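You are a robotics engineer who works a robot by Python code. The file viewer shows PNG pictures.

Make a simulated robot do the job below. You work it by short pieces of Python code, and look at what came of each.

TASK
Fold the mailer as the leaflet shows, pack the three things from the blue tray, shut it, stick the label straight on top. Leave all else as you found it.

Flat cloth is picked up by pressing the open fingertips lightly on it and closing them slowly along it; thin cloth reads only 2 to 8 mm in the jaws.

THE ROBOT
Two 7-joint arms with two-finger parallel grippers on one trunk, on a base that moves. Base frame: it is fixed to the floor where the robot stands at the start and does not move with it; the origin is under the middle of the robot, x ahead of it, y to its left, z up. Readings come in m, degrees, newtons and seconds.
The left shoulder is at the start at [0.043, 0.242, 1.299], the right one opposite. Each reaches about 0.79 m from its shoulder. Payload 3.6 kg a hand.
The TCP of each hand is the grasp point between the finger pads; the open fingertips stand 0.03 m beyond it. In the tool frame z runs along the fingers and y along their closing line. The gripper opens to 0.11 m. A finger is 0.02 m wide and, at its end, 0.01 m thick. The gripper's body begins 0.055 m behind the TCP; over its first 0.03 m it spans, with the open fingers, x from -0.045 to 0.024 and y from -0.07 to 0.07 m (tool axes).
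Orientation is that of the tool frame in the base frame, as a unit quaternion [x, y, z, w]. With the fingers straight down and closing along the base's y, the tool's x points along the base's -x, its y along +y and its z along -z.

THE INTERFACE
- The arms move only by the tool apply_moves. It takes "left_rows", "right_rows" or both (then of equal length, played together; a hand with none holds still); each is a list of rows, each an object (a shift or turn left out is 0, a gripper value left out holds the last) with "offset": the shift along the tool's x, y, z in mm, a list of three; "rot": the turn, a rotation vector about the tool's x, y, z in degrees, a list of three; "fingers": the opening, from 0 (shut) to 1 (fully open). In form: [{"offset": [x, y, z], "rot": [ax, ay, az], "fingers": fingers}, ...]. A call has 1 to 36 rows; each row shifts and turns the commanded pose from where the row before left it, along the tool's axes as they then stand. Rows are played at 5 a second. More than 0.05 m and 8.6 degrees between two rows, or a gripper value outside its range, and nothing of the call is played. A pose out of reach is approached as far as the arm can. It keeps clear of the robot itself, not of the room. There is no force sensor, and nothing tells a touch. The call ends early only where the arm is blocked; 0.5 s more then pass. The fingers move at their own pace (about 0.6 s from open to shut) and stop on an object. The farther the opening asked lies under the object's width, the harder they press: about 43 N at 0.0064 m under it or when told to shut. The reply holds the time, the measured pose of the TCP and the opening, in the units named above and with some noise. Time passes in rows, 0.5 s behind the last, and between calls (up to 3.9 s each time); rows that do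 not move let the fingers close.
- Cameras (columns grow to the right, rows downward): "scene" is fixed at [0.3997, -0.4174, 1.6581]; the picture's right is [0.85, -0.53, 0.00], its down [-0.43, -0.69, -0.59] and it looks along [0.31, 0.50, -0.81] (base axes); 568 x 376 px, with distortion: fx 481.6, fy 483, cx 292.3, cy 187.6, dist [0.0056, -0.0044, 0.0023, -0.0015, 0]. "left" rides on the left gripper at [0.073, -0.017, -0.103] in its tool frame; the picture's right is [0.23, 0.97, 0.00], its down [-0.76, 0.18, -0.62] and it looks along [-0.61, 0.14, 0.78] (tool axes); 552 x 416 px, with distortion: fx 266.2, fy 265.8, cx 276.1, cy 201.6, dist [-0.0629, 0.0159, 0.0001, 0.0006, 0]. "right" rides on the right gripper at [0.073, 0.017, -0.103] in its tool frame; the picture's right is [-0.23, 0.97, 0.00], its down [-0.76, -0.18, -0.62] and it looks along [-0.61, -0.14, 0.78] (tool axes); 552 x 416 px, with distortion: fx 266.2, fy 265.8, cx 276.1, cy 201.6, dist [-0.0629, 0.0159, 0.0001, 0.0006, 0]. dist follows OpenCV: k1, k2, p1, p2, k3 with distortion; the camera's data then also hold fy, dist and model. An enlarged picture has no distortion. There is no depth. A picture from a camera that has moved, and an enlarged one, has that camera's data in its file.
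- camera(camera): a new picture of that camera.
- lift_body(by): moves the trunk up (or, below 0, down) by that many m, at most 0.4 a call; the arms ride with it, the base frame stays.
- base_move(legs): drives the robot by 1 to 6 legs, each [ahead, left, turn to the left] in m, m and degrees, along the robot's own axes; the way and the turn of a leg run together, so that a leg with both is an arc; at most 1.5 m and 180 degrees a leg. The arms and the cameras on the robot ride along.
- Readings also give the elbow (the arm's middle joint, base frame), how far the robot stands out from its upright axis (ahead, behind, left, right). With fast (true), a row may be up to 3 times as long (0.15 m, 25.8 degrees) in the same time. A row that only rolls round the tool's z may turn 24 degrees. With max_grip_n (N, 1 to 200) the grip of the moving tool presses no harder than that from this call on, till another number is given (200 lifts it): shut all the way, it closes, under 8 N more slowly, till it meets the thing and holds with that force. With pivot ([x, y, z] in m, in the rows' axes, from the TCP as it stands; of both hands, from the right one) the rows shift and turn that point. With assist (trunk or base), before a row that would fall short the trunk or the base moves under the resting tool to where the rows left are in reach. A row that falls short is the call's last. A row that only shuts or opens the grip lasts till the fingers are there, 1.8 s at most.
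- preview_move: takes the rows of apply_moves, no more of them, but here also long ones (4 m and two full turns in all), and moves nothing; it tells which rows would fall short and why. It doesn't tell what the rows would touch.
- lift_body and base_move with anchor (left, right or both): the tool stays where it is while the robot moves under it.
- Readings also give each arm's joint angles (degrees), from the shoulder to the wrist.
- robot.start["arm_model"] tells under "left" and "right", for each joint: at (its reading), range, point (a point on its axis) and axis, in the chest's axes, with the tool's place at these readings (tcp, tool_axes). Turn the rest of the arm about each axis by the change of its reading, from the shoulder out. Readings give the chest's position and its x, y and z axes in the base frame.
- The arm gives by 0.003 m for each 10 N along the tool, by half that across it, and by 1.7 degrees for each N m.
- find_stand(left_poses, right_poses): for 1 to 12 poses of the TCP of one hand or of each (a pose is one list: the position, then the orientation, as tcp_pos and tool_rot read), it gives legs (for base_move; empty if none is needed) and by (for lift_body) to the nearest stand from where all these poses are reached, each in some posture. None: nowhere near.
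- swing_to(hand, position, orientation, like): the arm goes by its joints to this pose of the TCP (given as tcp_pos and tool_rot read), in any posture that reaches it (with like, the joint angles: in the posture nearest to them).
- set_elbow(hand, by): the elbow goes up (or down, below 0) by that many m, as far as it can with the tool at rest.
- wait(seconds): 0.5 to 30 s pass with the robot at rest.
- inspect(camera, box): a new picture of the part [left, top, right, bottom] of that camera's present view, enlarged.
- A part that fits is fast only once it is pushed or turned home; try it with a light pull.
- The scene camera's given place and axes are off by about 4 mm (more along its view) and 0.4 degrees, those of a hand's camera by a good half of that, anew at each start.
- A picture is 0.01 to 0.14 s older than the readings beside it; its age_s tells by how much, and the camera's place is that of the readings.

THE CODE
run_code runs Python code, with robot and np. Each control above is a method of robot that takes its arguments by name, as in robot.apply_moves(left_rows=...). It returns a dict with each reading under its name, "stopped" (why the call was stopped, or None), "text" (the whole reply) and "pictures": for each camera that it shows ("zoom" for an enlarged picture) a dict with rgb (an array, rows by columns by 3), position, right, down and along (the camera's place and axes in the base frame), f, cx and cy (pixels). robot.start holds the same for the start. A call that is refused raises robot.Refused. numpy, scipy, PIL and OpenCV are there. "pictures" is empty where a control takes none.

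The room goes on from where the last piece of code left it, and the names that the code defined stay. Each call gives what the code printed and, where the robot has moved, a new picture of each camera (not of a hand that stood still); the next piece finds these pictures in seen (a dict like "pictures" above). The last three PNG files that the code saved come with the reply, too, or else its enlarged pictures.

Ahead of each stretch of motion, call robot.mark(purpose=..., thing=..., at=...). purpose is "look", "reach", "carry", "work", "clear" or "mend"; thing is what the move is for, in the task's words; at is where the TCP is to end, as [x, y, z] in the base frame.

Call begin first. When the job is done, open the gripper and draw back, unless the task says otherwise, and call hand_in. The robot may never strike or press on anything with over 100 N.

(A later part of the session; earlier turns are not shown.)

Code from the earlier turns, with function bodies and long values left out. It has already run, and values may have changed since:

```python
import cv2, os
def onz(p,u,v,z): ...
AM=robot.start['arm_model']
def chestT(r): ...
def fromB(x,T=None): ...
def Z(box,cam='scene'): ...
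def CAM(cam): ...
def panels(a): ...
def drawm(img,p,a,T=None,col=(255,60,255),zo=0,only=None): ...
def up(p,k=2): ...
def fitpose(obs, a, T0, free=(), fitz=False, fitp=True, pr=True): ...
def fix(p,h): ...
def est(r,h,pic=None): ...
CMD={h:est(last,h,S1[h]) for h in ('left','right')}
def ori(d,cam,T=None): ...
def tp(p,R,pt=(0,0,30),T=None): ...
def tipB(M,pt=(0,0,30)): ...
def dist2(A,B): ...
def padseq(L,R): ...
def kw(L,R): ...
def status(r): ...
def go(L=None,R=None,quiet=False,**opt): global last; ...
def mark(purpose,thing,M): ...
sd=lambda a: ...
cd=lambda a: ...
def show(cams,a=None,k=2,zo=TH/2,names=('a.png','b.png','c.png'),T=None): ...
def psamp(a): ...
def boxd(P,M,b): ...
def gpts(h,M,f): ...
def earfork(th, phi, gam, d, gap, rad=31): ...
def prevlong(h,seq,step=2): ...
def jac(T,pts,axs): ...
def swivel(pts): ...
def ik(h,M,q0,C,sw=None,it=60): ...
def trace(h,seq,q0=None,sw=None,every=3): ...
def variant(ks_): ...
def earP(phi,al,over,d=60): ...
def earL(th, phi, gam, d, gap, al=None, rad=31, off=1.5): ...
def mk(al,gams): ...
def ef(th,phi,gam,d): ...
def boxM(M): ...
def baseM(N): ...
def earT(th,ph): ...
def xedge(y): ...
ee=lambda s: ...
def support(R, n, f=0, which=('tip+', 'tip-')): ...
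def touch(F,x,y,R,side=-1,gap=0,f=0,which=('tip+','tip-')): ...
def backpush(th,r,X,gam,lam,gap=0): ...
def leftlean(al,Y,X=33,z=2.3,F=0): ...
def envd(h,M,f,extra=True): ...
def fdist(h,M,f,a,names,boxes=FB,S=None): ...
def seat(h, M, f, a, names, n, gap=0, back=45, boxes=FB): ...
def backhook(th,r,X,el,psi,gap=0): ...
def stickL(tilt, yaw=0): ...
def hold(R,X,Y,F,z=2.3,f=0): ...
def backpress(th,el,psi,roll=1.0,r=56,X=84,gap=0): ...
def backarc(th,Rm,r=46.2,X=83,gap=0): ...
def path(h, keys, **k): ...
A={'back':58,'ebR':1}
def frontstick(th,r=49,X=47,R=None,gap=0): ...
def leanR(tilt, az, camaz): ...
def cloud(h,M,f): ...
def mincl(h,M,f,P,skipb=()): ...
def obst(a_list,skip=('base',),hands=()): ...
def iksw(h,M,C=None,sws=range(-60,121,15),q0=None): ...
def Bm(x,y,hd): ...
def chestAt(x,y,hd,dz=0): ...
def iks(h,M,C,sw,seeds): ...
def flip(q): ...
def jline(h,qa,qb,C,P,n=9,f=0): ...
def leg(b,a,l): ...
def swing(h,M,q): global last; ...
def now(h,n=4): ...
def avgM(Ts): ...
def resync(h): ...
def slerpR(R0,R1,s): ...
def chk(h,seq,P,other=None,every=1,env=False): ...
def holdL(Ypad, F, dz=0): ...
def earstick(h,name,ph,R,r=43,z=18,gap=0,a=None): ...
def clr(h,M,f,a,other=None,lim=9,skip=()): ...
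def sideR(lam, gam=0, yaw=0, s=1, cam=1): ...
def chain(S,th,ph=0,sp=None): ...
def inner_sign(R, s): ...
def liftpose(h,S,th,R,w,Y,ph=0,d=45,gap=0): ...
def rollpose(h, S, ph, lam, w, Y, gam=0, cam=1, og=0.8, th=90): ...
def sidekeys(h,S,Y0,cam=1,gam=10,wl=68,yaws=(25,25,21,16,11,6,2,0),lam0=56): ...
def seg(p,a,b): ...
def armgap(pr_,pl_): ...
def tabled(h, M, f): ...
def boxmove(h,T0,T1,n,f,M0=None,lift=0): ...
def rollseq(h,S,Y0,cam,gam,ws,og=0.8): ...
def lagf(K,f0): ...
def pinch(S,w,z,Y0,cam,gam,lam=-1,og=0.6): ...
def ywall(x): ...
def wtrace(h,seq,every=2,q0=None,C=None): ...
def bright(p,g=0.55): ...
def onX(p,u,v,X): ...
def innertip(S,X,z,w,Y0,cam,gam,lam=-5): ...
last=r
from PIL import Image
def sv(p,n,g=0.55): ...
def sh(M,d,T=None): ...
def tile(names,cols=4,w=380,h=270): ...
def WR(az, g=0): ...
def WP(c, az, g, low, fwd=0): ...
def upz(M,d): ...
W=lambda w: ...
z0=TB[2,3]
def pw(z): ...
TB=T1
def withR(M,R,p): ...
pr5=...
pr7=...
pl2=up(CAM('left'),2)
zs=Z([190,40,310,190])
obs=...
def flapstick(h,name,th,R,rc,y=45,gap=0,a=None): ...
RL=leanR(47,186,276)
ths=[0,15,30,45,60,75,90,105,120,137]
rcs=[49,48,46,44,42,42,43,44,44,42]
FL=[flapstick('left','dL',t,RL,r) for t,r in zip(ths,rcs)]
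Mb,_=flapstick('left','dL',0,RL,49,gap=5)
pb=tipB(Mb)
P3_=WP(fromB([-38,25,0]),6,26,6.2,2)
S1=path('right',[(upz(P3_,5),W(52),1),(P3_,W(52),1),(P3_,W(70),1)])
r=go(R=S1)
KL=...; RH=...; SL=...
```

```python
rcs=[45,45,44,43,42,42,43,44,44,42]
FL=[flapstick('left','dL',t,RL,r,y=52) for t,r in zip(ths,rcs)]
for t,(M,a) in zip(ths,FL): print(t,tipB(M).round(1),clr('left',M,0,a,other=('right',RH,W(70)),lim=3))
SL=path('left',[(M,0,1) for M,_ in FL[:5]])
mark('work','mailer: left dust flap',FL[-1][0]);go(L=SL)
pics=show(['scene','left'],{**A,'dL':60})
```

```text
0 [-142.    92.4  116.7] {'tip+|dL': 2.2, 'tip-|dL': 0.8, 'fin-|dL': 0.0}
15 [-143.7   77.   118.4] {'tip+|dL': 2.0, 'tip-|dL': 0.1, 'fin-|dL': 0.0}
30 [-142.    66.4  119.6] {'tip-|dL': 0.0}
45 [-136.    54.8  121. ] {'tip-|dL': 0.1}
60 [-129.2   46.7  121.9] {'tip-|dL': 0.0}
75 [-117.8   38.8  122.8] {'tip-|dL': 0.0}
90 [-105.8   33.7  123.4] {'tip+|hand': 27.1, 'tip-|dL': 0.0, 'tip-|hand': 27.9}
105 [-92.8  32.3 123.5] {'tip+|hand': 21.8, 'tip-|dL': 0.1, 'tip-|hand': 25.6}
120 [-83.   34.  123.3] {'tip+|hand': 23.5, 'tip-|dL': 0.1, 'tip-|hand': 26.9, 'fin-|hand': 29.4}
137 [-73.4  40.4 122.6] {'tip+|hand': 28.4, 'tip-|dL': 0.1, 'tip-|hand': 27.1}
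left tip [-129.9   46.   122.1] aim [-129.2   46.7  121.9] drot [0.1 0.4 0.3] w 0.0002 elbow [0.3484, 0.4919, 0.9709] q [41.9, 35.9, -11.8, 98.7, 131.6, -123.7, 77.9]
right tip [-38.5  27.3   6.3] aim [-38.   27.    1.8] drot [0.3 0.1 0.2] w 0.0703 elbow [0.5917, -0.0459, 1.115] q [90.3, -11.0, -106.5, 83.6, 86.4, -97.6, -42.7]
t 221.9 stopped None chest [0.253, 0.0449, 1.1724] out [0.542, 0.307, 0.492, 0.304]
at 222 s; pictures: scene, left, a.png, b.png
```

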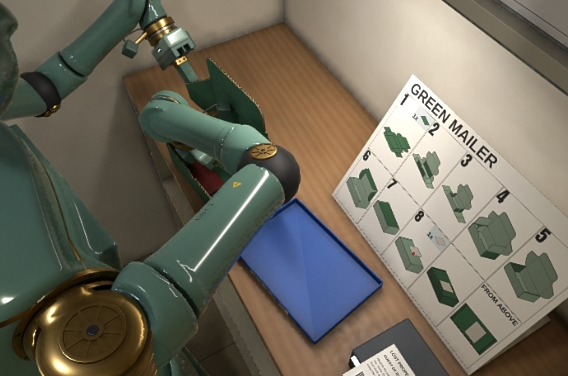

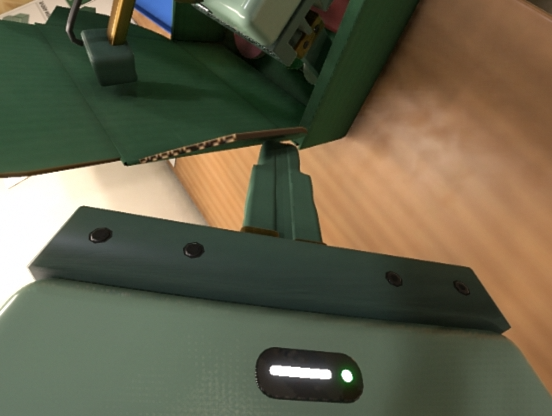

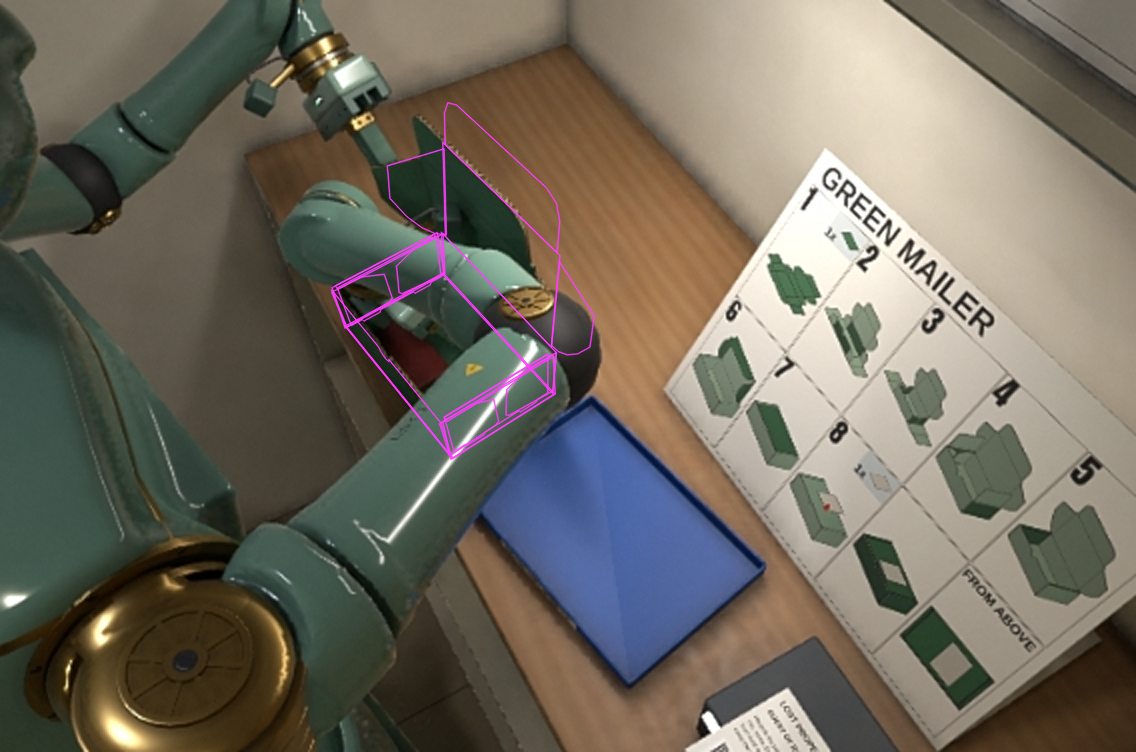

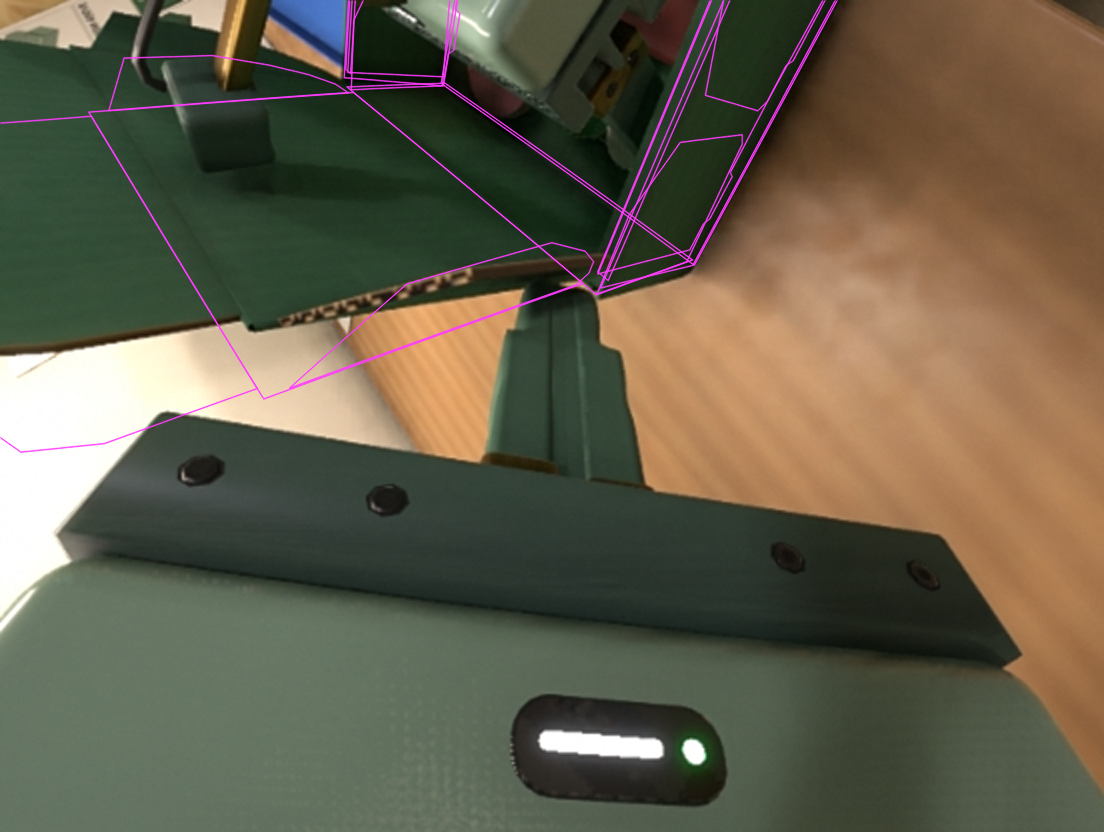

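```python
pl2=pics[1];ps2=pics[0]
obs=[(pl2,250,329,'lid',-97,124.5,0),(pl2,472,270,'dL',-57,55,0),(pl2,283,321,'lid',-97,117,0),(ps2,417,116,'tuck',-70.5,59,0),(ps2,383,166,'dL',-57,97,0)]
_,a1=fitpose(obs,A,TB,free=['lid','dL'],fitp=False)
SL=path('left',[(sh(FL[5][0],[0,-3,0]),0,1),(sh(FL[6][0],[0,-3,0]),0,1),(sh(FL[7][0],[0,-1,0]),0,1),(FL[8][0],0,1),(FL[9][0],0,1)])
mark('work','mailer: left dust flap',FL[-1][0]);go(L=SL)
pics=show(['scene','left','right'],{**A,'dL':137})
```

```text
d [0. 0. 0. 0.] C [0.6078 0.1961 0.8303] ang 6.0 {'lid': np.float64(8.6), 'dL': np.float64(49.8)} res [ 1.6  4.1 32.3 -5.5  0.9  4.9 12.   0.2 -8.1  4. ]
left tip [-72.1  39.8 123.6] aim [-73.4  40.4 122.6] drot [-0.1  0.2  0.1] w 0.0002 elbow [0.3606, 0.4723, 0.9558] q [42.0, 31.2, -15.7, 104.6, 125.7, -120.1, 83.2]
right tip [-38.4  27.6   6.1] aim [-38.   27.    1.8] drot [0.3 0.1 0.1] w 0.0703 elbow [0.5917, -0.0459, 1.115] q [90.3, -11.0, -106.5, 83.5, 86.4, -97.6, -42.7]
t 223.3 stopped None chest [0.2529, 0.0448, 1.172] out [0.531, 0.307, 0.47, 0.304]
at 223 s; pictures: scene, left, a.png, b.png, c.png
```

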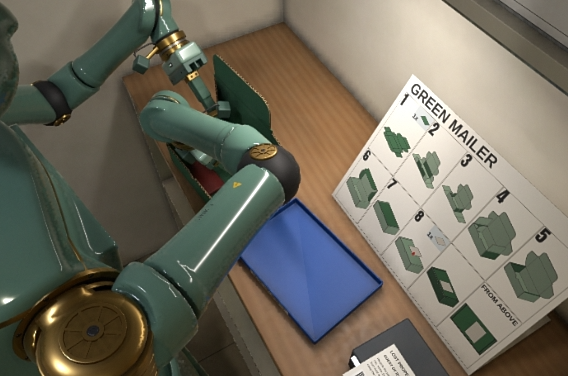

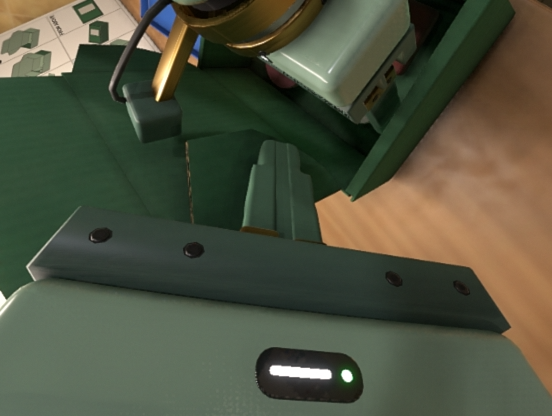

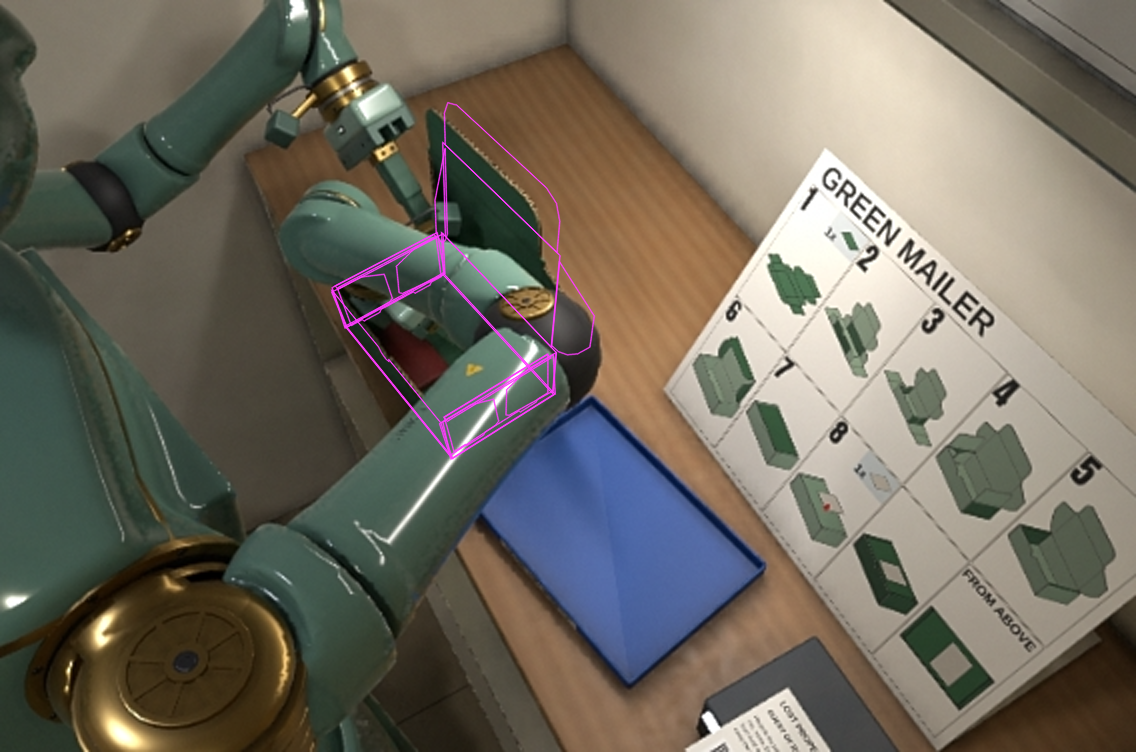

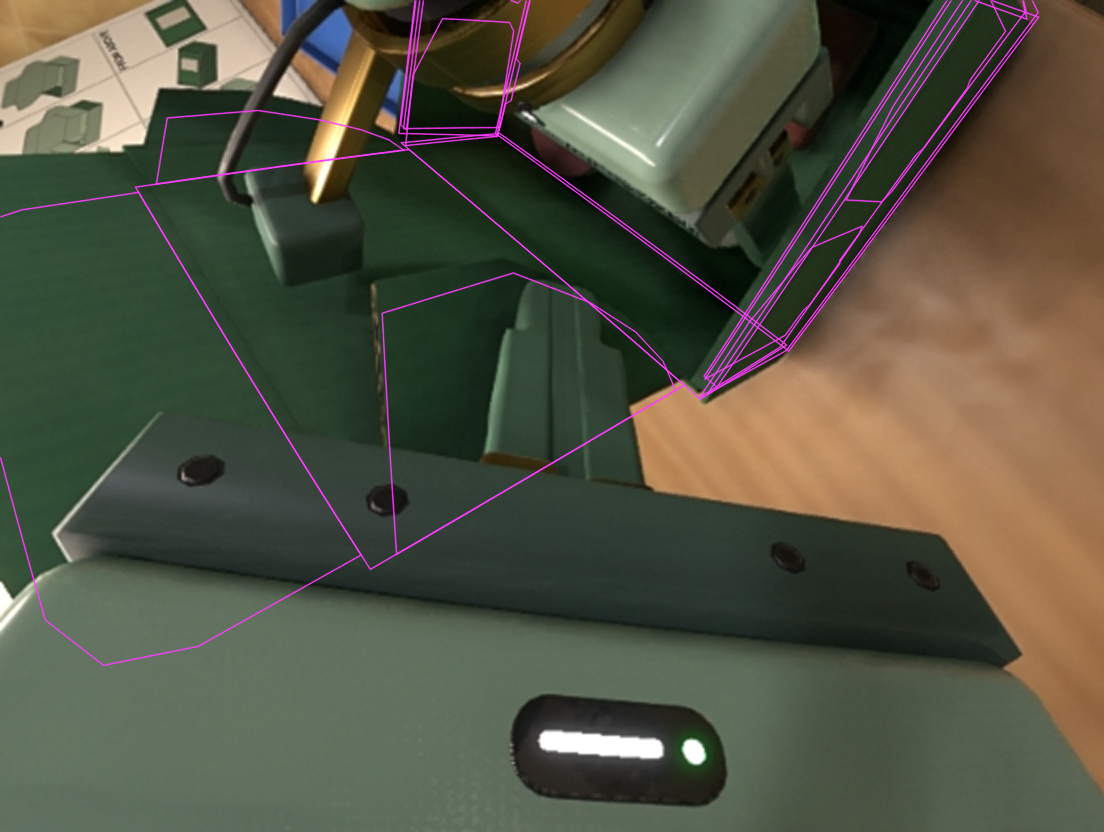

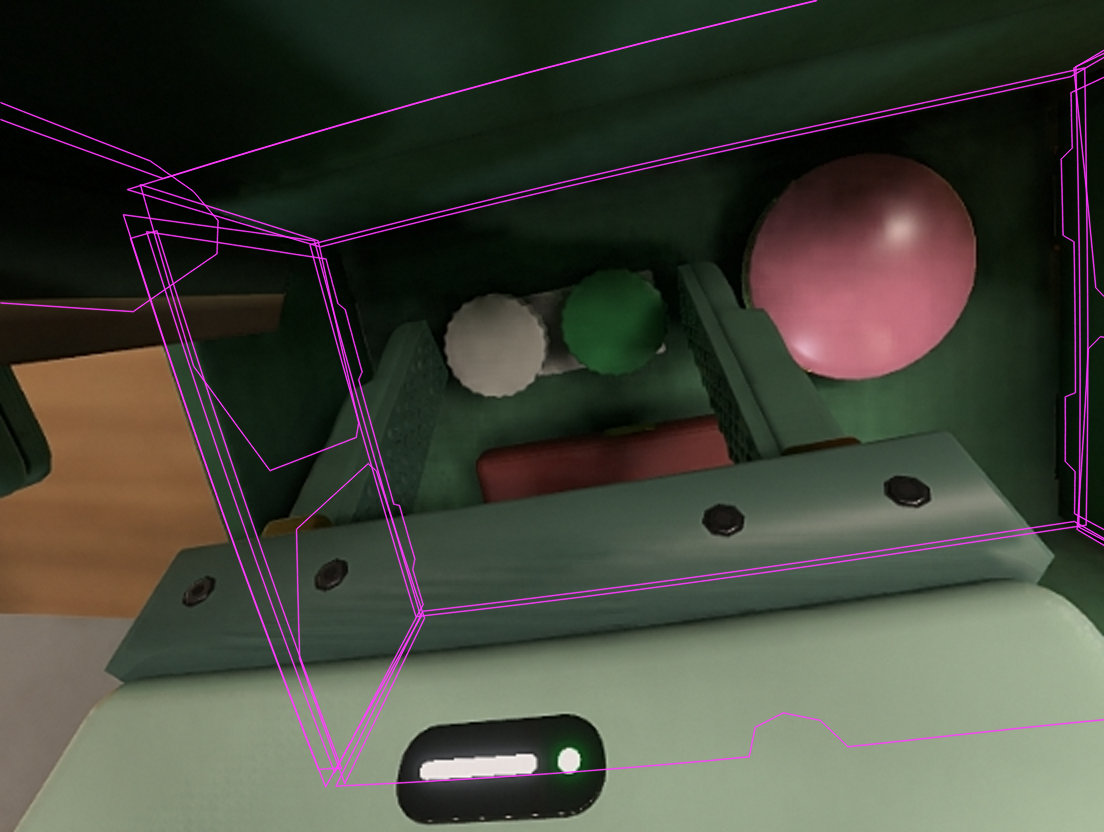

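```python
pl2=pics[1];ps2=pics[0]
obs=[(pl2,374,283,'dL',-57,97,0),(pl2,502,259,'dL',-57,55,0),(pl2,124,146,'lid',97,124.5,0),(pl2,160,88,'dR',57,97,0),(ps2,431,110,'tuck',-70.5,59,0),(pl2,682,380,'lid',-97,3,0)]
_,a1=fitpose(obs,{**A,'dL':137},TB,free=['back','lid','dL'],fitp=False)
_,a2=fitpose(obs,{**A,'dL':137},TB,free=['lid','dL'],fitp=False)
Mn=now('left')
for aa in (a1,a2):
    print([(t,round(fdist('left',Mn,0,{**aa,'dL':t},['dL']),1)) for t in (130,135,140,145,150)])
```

```text
d [0. 0. 0. 0.] C [0.6078 0.1961 0.8303] ang 6.0 {'back': np.float64(87.9), 'lid': np.float64(2.2), 'dL': np.float64(154.0)} res [ 1.  -0.1  0.3  0.8 -0.4 -0.9  0.2 -1.1  3.1  3.4  0.2  0.4]
d [0. 0. 0. 0.] C [0.6078 0.1961 0.8303] ang 6.0 {'lid': np.float64(7.5), 'dL': np.float64(152.7)} res [ 2.2  0.2  1.1  2.2  0.1 -0.5  0.8  0.3  2.   4.2 -1.4  3.2]
[(130, np.float64(-5.5)), (135, np.float64(-4.7)), (140, np.float64(-4.8)), (145, np.float64(-3.4)), (150, np.float64(-2.1))]
[(130, np.float64(-6.1)), (135, np.float64(-4.5)), (140, np.float64(-3.9)), (145, np.float64(-1.9)), (150, np.float64(0.2))]
at 223 s; pictures: none, as the robot has not moved
```

```python
A.update(back=87.9,lid=2.0,dL=84.0)
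def tuckpose(a,tau,xt,r=26,eps=12):
    F=panels({**a,'tuck':tau})['tuck'][0];ex,ey,ez=F[:3,0],F[:3,1],F[:3,2]
    R=ori(-ex*cd(eps)-ey*sd(eps),-ey)
    return tp((F@np.array([xt,r+(xt-75)*np.tan(np.radians(eps)),0,1.]))[:3],R)
T0=tuckpose(A,0,75);Tpre=tuckpose(A,0,118)
print(tipB(T0),tipB(Tpre),dist2(CMD['right'],Tpre))
M0=CMD['right'].copy();R0=M0[:3,:3];R1=Tpre[:3,:3]
KR=[(sh(M0,[0,-1,9]),W(70),1),(sh(M0,[0,-8,36]),W(70),1),(sh(M0,[6,-18,68]),W(70),1),(tp([-15,0,96],slerpR(R0,R1,0.03)),W(50),1),(tp([60,-8,135],slerpR(R0,R1,0.27)),W(28),4),(tp([125,5,180],slerpR(R0,R1,0.58)),W(28),4),(tp([140,40,212],slerpR(R0,R1,0.86)),W(28),4),(Tpre,W(28),2)]
SR=path('right',KR);print(len(SR))
P=obst([A]);chk('right',SR,P,env=True)
roll=[(tuckpose(A,t,75),0) for t in np.linspace(0,110,15)]
wtrace('right',SR+[(T0,W(28))]+roll,every=3)
for t in (0,40,80,110): print(t,clr('right',tuckpose(A,t,75),W(2.3),{**A,'tuck':t},lim=14,skip=('tuck',)))
```

```text
[ 75.      66.6812 217.6054] [118.      66.6971 226.7454] (np.float64(280.7908870049426), np.float64(128.44936283889993))
21
right 0:4.7cam/z6/e138 1:8.2rail/z33/e143 2:19.9rail/z65/e144 3:24.1cam/z91/e148 4:15.4cam/z103/e149 5:9.8cam/z112/e138 6:15.1cam/z119/e129 7:38.2cam/z128/e125 8:33.0rail/z135/e124 9:24.0rail/z143/e126 10:35.3rail/z151/e131 11:41.8tip-/z158/e137 12:37.0tip-/z166/e144 13:33.2tip-/z172/e151 14:30.9tip-/z179/e152 15:30.5tip-/z178/e148 16:32.4tip-/z170/e138 17:35.7tip-/z164/e129 18:38.0tip-/z160/e123 19:33.4tip-/z157/e117 20:28.3tip+/z154/e112
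0 [  91.  -11. -106.   84.   87.  -98.  -42.] wall w/e/g [622. 334. 620.] elb [ 0.59 -0.05  1.12]  
3 [ 102.   -5. -100.   99.  101. -105.  -33.] wall w/e/g [591. 306. 593.] elb [ 0.61 -0.07  1.18]  
6 [100.  15. -91. 112. 106. -96. -31.] wall w/e/g [499. 201. 502.] elb [ 0.63 -0.18  1.17]  
9 [ 94.  33. -81. 118. 113. -86. -34.] wall w/e/g [406. 104. 401.] elb [ 0.62 -0.28  1.15]  
12 [ 86.  46. -73. 117. 124. -75. -40.] wall w/e/g [327.  37. 319.] elb [ 0.59 -0.34  1.12]  
15 [ 78.  51. -67. 113. 133. -65. -45.] wall w/e/g [280.   9. 275.] elb [ 0.57 -0.37  1.1 ]  
18 [ 71.  53. -62. 110. 141. -54. -48.] wall w/e/g [256.  -1. 258.] elb [ 0.55 -0.38  1.08]  
21 [ 69.  44. -65. 107. 135. -41. -44.] wall w/e/g [309.  40. 319.] elb [ 0.57 -0.34  1.06]  
24 [ 67.  45. -63. 111. 126. -36. -54.] wall w/e/g [307.  33. 318.] elb [ 0.56 -0.35  1.05]  
27 [ 61.  46. -60. 117. 113. -30. -70.] wall w/e/g [305.  26. 317.] elb [ 0.55 -0.35  1.03]  
30 [ 52.  45. -56. 119. 105. -25. -93.] wall w/e/g [303.  25. 317.] elb [ 0.53 -0.36  1.01]  
33 [  42.   42.  -48.  118.  107.  -26. -126.] wall w/e/g [302.  34. 318.] elb [ 0.5  -0.35  0.97]  
36 [  32.   34.  -37.  115.  116.  -34. -160.] wall w/e/g [302.  60. 317.] elb [ 0.47 -0.32  0.93]  
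0 {}
40 {}
80 {}
110 {'tip+|lid': 10.4, 'tip+|dR': 14.0, 'fin+|dR': 13.8, 'rail|dR': 7.0}
at 223 s; pictures: none, as the robot has not moved
```

```python
def runq(h,seq,q,C):
    out=[]
    for M,f in seq:
        q,e,pts=ik(h,M,q,C);out.append((q,e,pts))
    return out
def summ(h,o):
    rg=np.array(AM[h]['range']);mg=min(np.minimum(q-rg[:,0],rg[:,1]-q).min() for q,_,_ in o)
    wall=min(p[3][1]+0.38 for _,_,p in o) if h=='right' else min(ywall(p[3][0])-p[3][1]-0.07 for _,_,p in o)
    return f"mg {mg:.0f} wall {wall*1000:.0f} zmin {min(p[3][2] for _,_,p in o):.2f} |q6|min {min(abs(q[5]) for q,_,_ in o):.0f} q0 {o[0][0].round()} q1 {o[-1][0].round()} err {max(e for _,e,_ in o):.4f}"
C0=chestT(last);qr=np.array(last['right_joint angles'])
for back in (0,0.06,0.10):
    C=C0.copy();C[:3,3]-=back*np.array([cd(11.3),sd(11.3),0])*np.array([1,0,0])
    for eps in (12,25,35):
        Tp=tuckpose(A,0,118,eps=eps);R1=Tp[:3,:3]
        KR=[(tp([-15,0,96],slerpR(R0,R1,0.03)),W(50),3),(tp([60,-8,135],slerpR(R0,R1,0.27)),W(28),4),(tp([125,5,180],slerpR(R0,R1,0.58)),W(28),4),(tp([140,40,212],slerpR(R0,R1,0.86)),W(28),4),(Tp,W(28),2)]
        o=runq('right',path('right',KR),qr,C)
        roll=[(Tp,0)]+[(tuckpose(A,t,75,eps=eps),0) for t in np.linspace(0,110,15)]
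        print(back,eps,'rows  ',summ('right',o[-8:]+runq('right',roll,o[-1][0],C)),'sw',round(swivel(o[-1][2])))
        q=o[-1][0];s0=swivel(o[-1][2])
        for s in np.linspace(s0,-125,8): q,e,pts=ik('right',Tp,q,C,sw=s)
        print(back,eps,'sw-125',summ('right',runq('right',roll,q,C)))
```

```text
0 12 rows   mg 12 wall -1 zmin 0.93 |q6|min 25 q0 [ 84.  48. -71. 116. 127. -71. -42.] q1 [  31.   34.  -37.  115.  116.  -34. -160.] err 0.0001 sw -72
0 12 sw-125 mg -73 wall 11 zmin 1.04 |q6|min 7 q0 [ 126.   42. -140.  108.  234.  -42. -123.] q1 [  62.   49.  -79.  115.  202.  -15. -243.] err 0.0000
0 25 rows   mg 15 wall 7 zmin 0.96 |q6|min 1 q0 [ 91.  45. -75. 117. 123. -77. -30.] q1 [ 37.  42. -55. 121.  -1.  -1. -60.] err 0.0000 sw -76
0 25 sw-125 mg -47 wall 14 zmin 1.02 |q6|min 2 q0 [ 134.   40. -139.  109.  209.  -34.  -98.] q1 [  56.   48.  -79.  121.   91.   18. -154.] err 0.0001
0 35 rows   mg 9 wall 21 zmin 0.94 |q6|min 14 q0 [ 98.  37. -82. 119. 118. -87. -23.] q1 [ 32.  39. -55. 124. -47. -14. -13.] err 0.0001 sw -78
0 35 sw-125 mg -24 wall 61 zmin 1.17 |q6|min 2 q0 [ 139.   38. -136.  108.  188.  -34.  -71.] q1 [ 104.   29. -141.  124.   93.   85. -170.] err 0.0000
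0.06 12 rows   mg 9 wall 25 zmin 0.93 |q6|min 35 q0 [ 86.  44. -73. 102. 134. -75. -51.] q1 [  36.   27.  -32.  102.  123.  -46. -163.] err 0.0000 sw -72
0.06 12 sw-125 mg -66 wall 30 zmin 1.06 |q6|min 19 q0 [ 121.   38. -136.   93.  228.  -51. -110.] q1 [  71.   45.  -84.  102.  203.  -25. -234.] err 0.0001
0.06 25 rows   mg 22 wall 27 zmin 0.99 |q6|min 2 q0 [ 92.  42. -77. 103. 129. -79. -41.] q1 [ 50.  42. -63. 109.  25.   8. -83.] err 0.0000 sw -75
0.06 25 sw-125 mg -45 wall 22 zmin 0.95 |q6|min 2 q0 [ 128.   37. -136.   94.  208.  -45.  -90.] q1 [  38.   36.  -47.  109.  126.  -13. -180.] err 0.0001
0.06 35 rows   mg 20 wall 33 zmin 0.93 |q6|min 3 q0 [ 99.  35. -83. 106. 122. -87. -34.] q1 [ 34.  34. -48. 113. -27.  -3. -37.] err 0.0000 sw -78
0.06 35 sw-125 mg -27 wall 72 zmin 1.14 |q6|min 1 q0 [ 133.   34. -134.   93.  191.  -45.  -71.] q1 [  98.   36. -129.  113.   93.   66. -157.] err 0.0000
0.1 12 rows   mg 7 wall 48 zmin 0.93 |q6|min 41 q0 [ 88.  40. -73.  91. 138. -80. -56.] q1 [  41.   24.  -31.   92.  128.  -52. -165.] err 0.0000 sw -71
0.1 12 sw-125 mg -64 wall 47 zmin 1.07 |q6|min 26 q0 [ 117.   35. -133.   81.  227.  -58. -102.] q1 [  75.   42.  -87.   92.  205.  -32. -228.] err 0.0000
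0.1 25 rows   mg 17 wall 34 zmin 1.04 |q6|min 1 q0 [ 93.  39. -77.  93. 133. -82. -47.] q1 [  73.   44.  -90.  101.   58.   26. -112.] err 0.0001 sw -75
0.1 25 sw-125 mg -45 wall 33 zmin 0.96 |q6|min 0 q0 [ 124.   33. -133.   82.  208.  -53.  -85.] q1 [  44.   35.  -49.  101.  144.  -17. -193.] err 0.0001
0.1 35 rows   mg 21 wall 41 zmin 0.94 |q6|min 3 q0 [ 99.  33. -83.  96. 124. -89. -41.] q1 [ 39.  33. -48. 105. -12.   3. -52.] err 0.0001 sw -78
0.1 35 sw-125 mg -30 wall 60 zmin 1.11 |q6|min 0 q0 [ 128.   31. -132.   81.  194.  -54.  -69.] q1 [  89.   39. -116.  105.   89.   52. -147.] err 0.0000
at 223 s; pictures: none, as the robot has not moved
```

```python
zd=Z([330,300,460,376]);sv(zd,'a.png',0.8)
p0=robot.start['pictures']['right'];print(p0['position'],p0['along'])
sv(up(p0,2),'b.png',0.7)
zl=Z([420,270,520,370]);sv(zl,'c.png',0.8)
```

```text
[0.2116 0.0366 1.1643] [ 0.6073 -0.1407 -0.7819]
at 223 s; pictures: a.png, b.png, c.png
```

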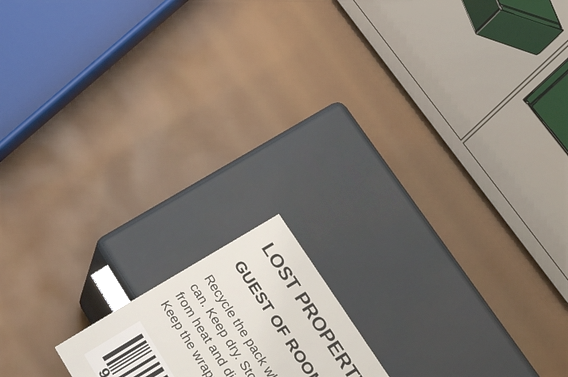

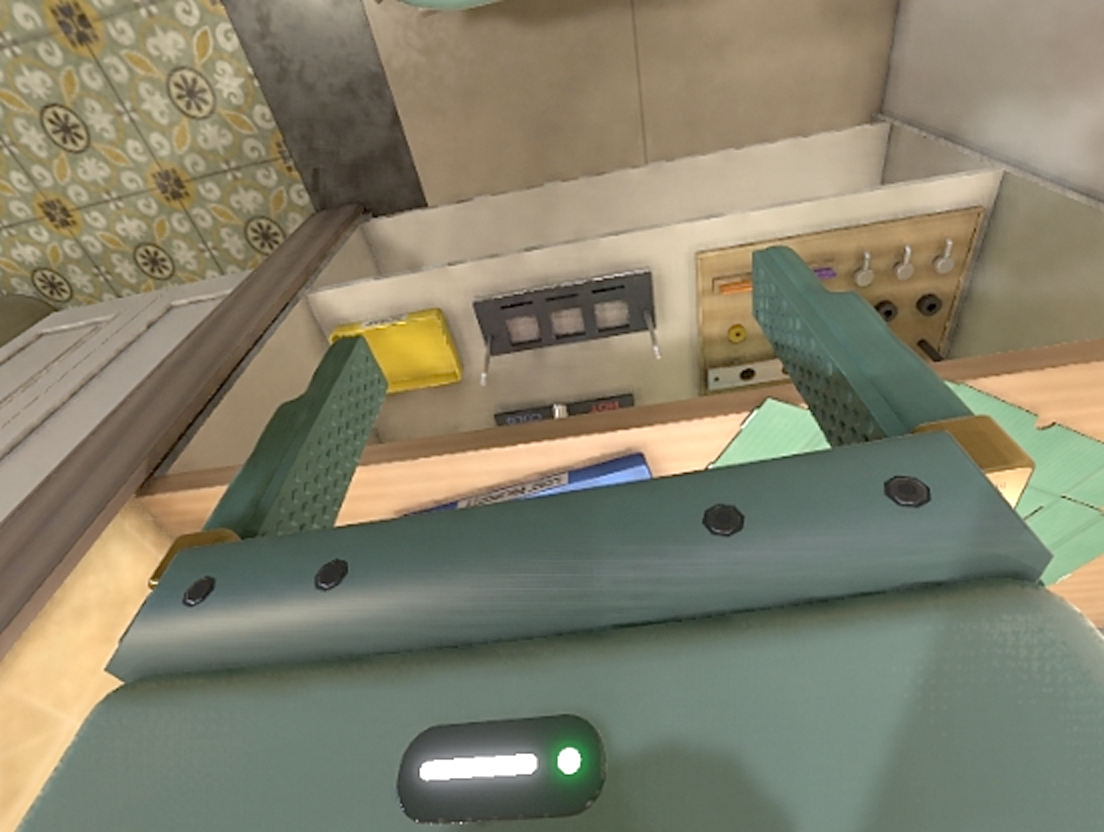

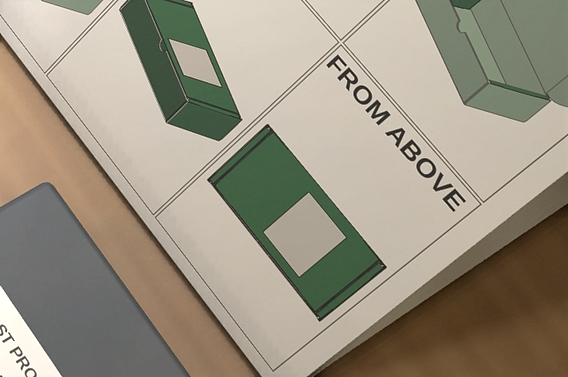

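```python
Hh=cv2.getPerspectiveTransform(np.float32([(208,180),(269,124),(386,267),(320,321)]),np.float32([(-108.6,-65.1),(-108.6,65.1),(108.6,65.1),(108.6,-65.1)]))
print(cv2.perspectiveTransform(np.float32([[(263,230),(308,192),(346,237),(300,277)]]),Hh).round(1))
S_=np.array([[3,0,400],[0,-3,260],[0,0,1.]]);Image.fromarray(cv2.warpPerspective(bright(zl,0.7),S_@Hh,(800,520))).save('a.png')
print('disp foot front-left',onz(zd,80,312,z0).round(4))
for h in (40,50,60,70,80):
    c=[onz(zd,u,v,z0+h/1000) for u,v in [(97,236),(340,99),(279,214),(55,347),(388,376)]]
    print(h,[x[:2].round(4).tolist() for x in c],'label edge',np.linalg.norm(c[2]-c[3]).round(4),np.degrees(np.arctan2(*(c[2]-c[3])[[1,0]])).round(1))
print('disp from right cam',onz(pr7,725,21,z0).round(4),onz(pr7,630,0,z0).round(4),onz(pr5,1066,470,z0).round(4))
p0u=up(fix(dict(p0),'right'),2)
print('post foot',[onz(p0u,u,v,0).round(3) for u,v in [(316,212),(356,205),(370,217)]],'door',onz(p0u,255,272,0).round(3),onz(p0u,60,305,0).round(3),'sill',onz(p0u,218,0,0).round(3),onz(p0u,362,0,0).round(3),onz(p0u,426,203,0).round(3))
```

```text
[[[-17.8 -46.1]
  [-16.5  45.5]
  [ 52.6  47.1]
  [ 53.7 -46.7]]]
disp foot front-left [ 0.608  -0.2634  0.8303]
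40 [[0.6197, -0.2515], [0.731, -0.2583], [0.6826, -0.2808], [0.5832, -0.2759], [0.679, -0.3472]] label edge 0.0995 -2.9
50 [[0.617, -0.2535], [0.7269, -0.2603], [0.6791, -0.2825], [0.581, -0.2776], [0.6755, -0.348]] label edge 0.0983 -2.9
60 [[0.6143, -0.2556], [0.7228, -0.2622], [0.6756, -0.2842], [0.5787, -0.2794], [0.672, -0.3489]] label edge 0.097 -2.9
70 [[0.6115, -0.2576], [0.7186, -0.2642], [0.672, -0.2859], [0.5764, -0.2811], [0.6685, -0.3497]] label edge 0.0957 -2.9
80 [[0.6088, -0.2597], [0.7145, -0.2661], [0.6685, -0.2876], [0.5742, -0.2828], [0.6651, -0.3505]] label edge 0.0945 -2.9
disp from right cam [ 0.6064 -0.2629  0.8303] [ 0.6388 -0.2641  0.8303] [ 0.6067 -0.2627  0.8303]
post foot [array([ 0.467, -0.558,  0.   ]), array([ 0.475, -0.465,  0.   ]), array([ 0.507, -0.446,  0.   ])] door [ 0.561 -0.772  0.   ] [ 0.515 -1.318  0.   ] sill [ 0.071 -0.547  0.   ] [ 0.137 -0.295  0.   ] [ 0.508 -0.314  0.   ]
at 223 s; pictures: a.png
```

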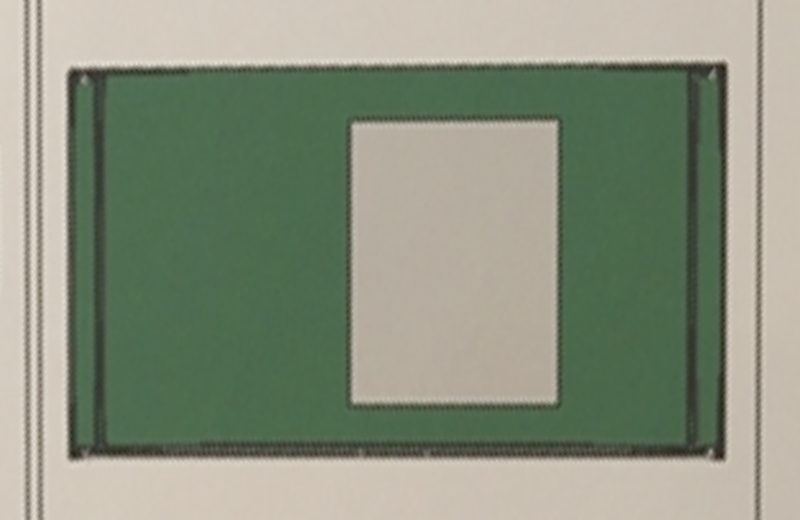

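```python
print(last['robot x, y, heading'] if 'robot x, y, heading' in last else [k for k in last if k not in ('pictures','text')])
RLh=leanR(45,184,274)
def spine(F,dz=0,X=-105,Y=-15): return hold(RLh,X,Y,F,z=69.3+dz)
Ar={**A,'dL':84}
rel=[flapstick('left','dL',t,RL,r,y=52,a=A)[0] for t,r in ((130,40),(110,42),(88,44))]
KL=[(M,0,1) for M in rel]+[(tp([-116,8,116],RLh),0,1),(spine(0,16),0,1)]
SL=path('left',KL);print([tipB(M).round().tolist() for M,_ in SL])
M0=CMD['right'].copy();R0=M0[:3,:3];Tpre=tuckpose(A,0,118,eps=10);R1=Tpre[:3,:3]
KR=[(sh(M0,[0,-1,9]),W(70),1),(sh(M0,[0,-9,36]),W(70),1),(sh(M0,[6,-21,68]),W(70),1),(tp([-15,-6,96],slerpR(R0,R1,0.03)),W(50),1),(tp([60,-16,135],slerpR(R0,R1,0.27)),W(28),4)]
SR=path('right',KR)
Lp,Rp=padseq(SL,SR)
P=obst([Ar]);chk('left',SL[2:],P,env=True);chk('right',SR,P,env=True)
print([mincl('left',l[0],0,gpts('right',r[0],r[1]))[0] for l,r in zip(Lp,Rp)])
C1=C0.copy();C1[:3,3]+=[-0.09,0.005,0]
ql=runq('left',SL,np.array(last['left_joint angles']),C0)[-1][0];qr1=runq('right',SR,qr,C0)[-1][0]
for u in np.linspace(0,1,5):
    C=C0.copy();C[:3,3]+=u*np.array([-0.09,0.005,0]);ql=ik('left',SL[-1][0],ql,C)[0];qr1=ik('right',SR[-1][0],qr1,C)[0]
wtrace('left',[(spine(0,16),0),(spine(0),0)],1,ql,C1)
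KR2=[(tp([125,0,180],slerpR(R0,R1,0.58)),W(28),4),(tp([140,40,212],slerpR(R0,R1,0.86)),W(28),4),(Tpre,W(28),2)]
SR2=path('right',KR2,start=SR[-1][0])
roll=[(tuckpose(A,t,75,eps=10),0) for t in np.linspace(0,105,15)]
RRs=leanR(66,-4,86)
FR=[flapstick('right','dR',t,RRs,r,y=48,a={**A,'tuck':55}) for t,r in zip(ths,rcs)]
away=path('right',[(sh(roll[-1][0],[95,0,0]),0),(tp([178,95,120],RRs),0),(FR[0][0],0)],start=roll[-1][0])
wtrace('right',SR2+roll+away+[(M,0) for M,_ in FR],3,qr1,C1)
for t,(M,a) in zip(ths,FR): print(t,tipB(M).round(1),clr('right',M,0,a,lim=12,skip=('dR',)))
```

```text
[0.1938, 0.0332, 11.3]
[[-80.0, 29.0, 119.0], [-91.0, 24.0, 119.0], [-107.0, 23.0, 119.0], [-116.0, 8.0, 116.0], [-113.0, -4.0, 107.0], [-98.0, -15.0, 92.0]]
left 0:-1.4tip-/z112/e80 1:6.1tip-/z109/e78 2:8.0tip-/z100/e83 3:15.5fin-/z85/e99
right 0:4.7cam/z6/e138 1:9.0rail/z33/e143 2:22.4rail/z65/e144 3:30.0cam/z91/e148 4:22.2cam/z105/e150 5:17.8cam/z117/e143 6:20.1cam/z125/e135 7:41.0cam/z128/e125
[13.9, 10.9, 27.7, 54.8, 80.3, 86.4, 112.3, 132.5]
0 [  45.   27.  -17.   92.  123. -124.   75.] wall w/e/g [135. 113. 131.] elb [0.29 0.46 0.96]  
1 [  44.   26.  -16.   91.  121. -123.   73.] wall w/e/g [135. 119. 131.] elb [0.29 0.45 0.95]  
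0 [ 94.  28. -81. 100. 115. -91. -50.] wall w/e/g [433. 137. 430.] elb [ 0.54 -0.24  1.15]  
3 [ 88.  39. -73.  98. 129. -84. -54.] wall w/e/g [345.  77. 337.] elb [ 0.52 -0.3   1.13]  
6 [ 82.  43. -68.  92. 141. -78. -56.] wall w/e/g [291.  54. 285.] elb [ 0.5  -0.33  1.11]  
9 [ 76.  44. -63.  86. 151. -72. -56.] wall w/e/g [256.  46. 257.] elb [ 0.49 -0.33  1.09]  
12 [ 72.  41. -60.  83. 155. -61. -55.] wall w/e/g [265.  61. 275.] elb [ 0.49 -0.32  1.06]  
15 [ 69.  37. -59.  87. 144. -52. -67.] wall w/e/g [306.  80. 317.] elb [ 0.49 -0.3   1.05]  
18 [ 62.  37. -53.  93. 136. -47. -86.] wall w/e/g [304.  73. 317.] elb [ 0.48 -0.31  1.03]  
21 [  55.   36.  -46.   96.  129.  -45. -107.] wall w/e/g [302.  75. 317.] elb [ 0.46 -0.31  1.  ]  
24 [  47.   32.  -39.   96.  127.  -47. -132.] wall w/e/g [301.  88. 318.] elb [ 0.44 -0.29  0.96]  
27 [  41.   26.  -31.   94.  128.  -54. -158.] wall w/e/g [302. 111. 318.] elb [ 0.42 -0.27  0.94]  
30 [  36.   35.  -22.   94.  142.  -64. -160.] wall w/e/g [207.  57. 223.] elb [ 0.4  -0.32  0.95]  
33 [  50.   38.  -35.   82.  137.  -71. -146.] wall w/e/g [211.  58. 222.] elb [ 0.45 -0.32  0.99]  
36 [  58.   36.  -43.   75.  133.  -76. -136.] wall w/e/g [235.  76. 241.] elb [ 0.47 -0.3   1.01]  
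39 [  56.   37.  -44.   84.  129.  -71. -133.] wall w/e/g [254.  69. 261.] elb [ 0.46 -0.31  1.  ]  
42 [  53.   39.  -45.   93.  124.  -65. -129.] wall w/e/g [269.  58. 276.] elb [ 0.45 -0.32  1.  ]  
45 [  53.   36.  -48.   95.  118.  -61. -125.] wall w/e/g [301.  72. 307.] elb [ 0.46 -0.31  0.99]  
47 [  55.   33.  -49.   92.  116.  -61. -124.] wall w/e/g [322.  91. 328.] elb [ 0.47 -0.29  0.99]  
0 [142.   78.6 115.1] {}
15 [143.4  65.8 115.1] {}
30 [140.9  54.6 115.1] {}
45 [134.4  43.1 115.1] {}
60 [125.1  34.2 115.2] {}
75 [115.5  28.  115.2] {}
90 [102.4  23.5 115.2] {}
105 [ 92.1  22.3 115.2] {}
120 [ 81.4  24.7 115.2] {}
137 [ 72.3  31.4 115.2] {}
at 223 s; pictures: none, as the robot has not moved
```

```python
SRw=[(CMD['right'].copy(),W(70))]*2+SR
mark('clear','mailer: left dust flap',SL[-1][0]);r=go(L=SL,R=SRw)
if not r['stopped']:
    d=np.array([-0.09,0.005]);hd=11.3
    mark('reach','mailer: tuck flap',T0)
    last=robot.base_move(legs=[[float(d[0]*cd(hd)+d[1]*sd(hd)),float(-d[0]*sd(hd)+d[1]*cd(hd)),0.0]],anchor='both');status(last);print(last['robot x, y, heading'])
    resync('left');resync('right')
    pics=show(['scene','left','right'],A)
```

```text
left tip [-95.9 -14.1  93.1] aim [-97.9 -14.5  92.4] drot [-0.1  0.2  0.1] w 0.0002 elbow [0.3025, 0.4857, 0.9417] q [30.1, 36.3, -10.2, 113.4, 127.4, -120.6, 80.2]
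right tip [ 61.7 -16.5 136.6] aim [ 60. -16. 135.] drot [-0.2  0.3  0.1] w 0.0379 elbow [0.6276, -0.2159, 1.1625] q [97.2, 21.8, -87.0, 116.7, 107.5, -92.7, -30.4]
t 226.0 stopped None chest [0.2535, 0.0449, 1.1742] out [0.484, 0.307, 0.497, 0.386]
left tip [-95.4 -12.8  91.8] aim [-97.9 -14.5  92.4] drot [-0.1  0.2  0.2] w 0.0002 elbow [0.2942, 0.457, 0.9569] q [45.1, 26.6, -16.4, 92.3, 122.5, -124.0, 75.5]
right tip [ 62.7 -14.4 136.1] aim [ 60. -16. 135.] drot [-0.2  0.   0.1] w 0.0284 elbow [0.5444, -0.2182, 1.1519] q [94.9, 22.8, -83.7, 99.8, 110.6, -93.3, -48.9]
t 228.8 stopped None chest [0.1649, 0.0489, 1.1736] out [0.574, 0.31, 0.444, 0.396]
[0.1099, 0.0376, 11.5]
at 229 s; pictures: scene, right, left, a.png, b.png, c.png
```

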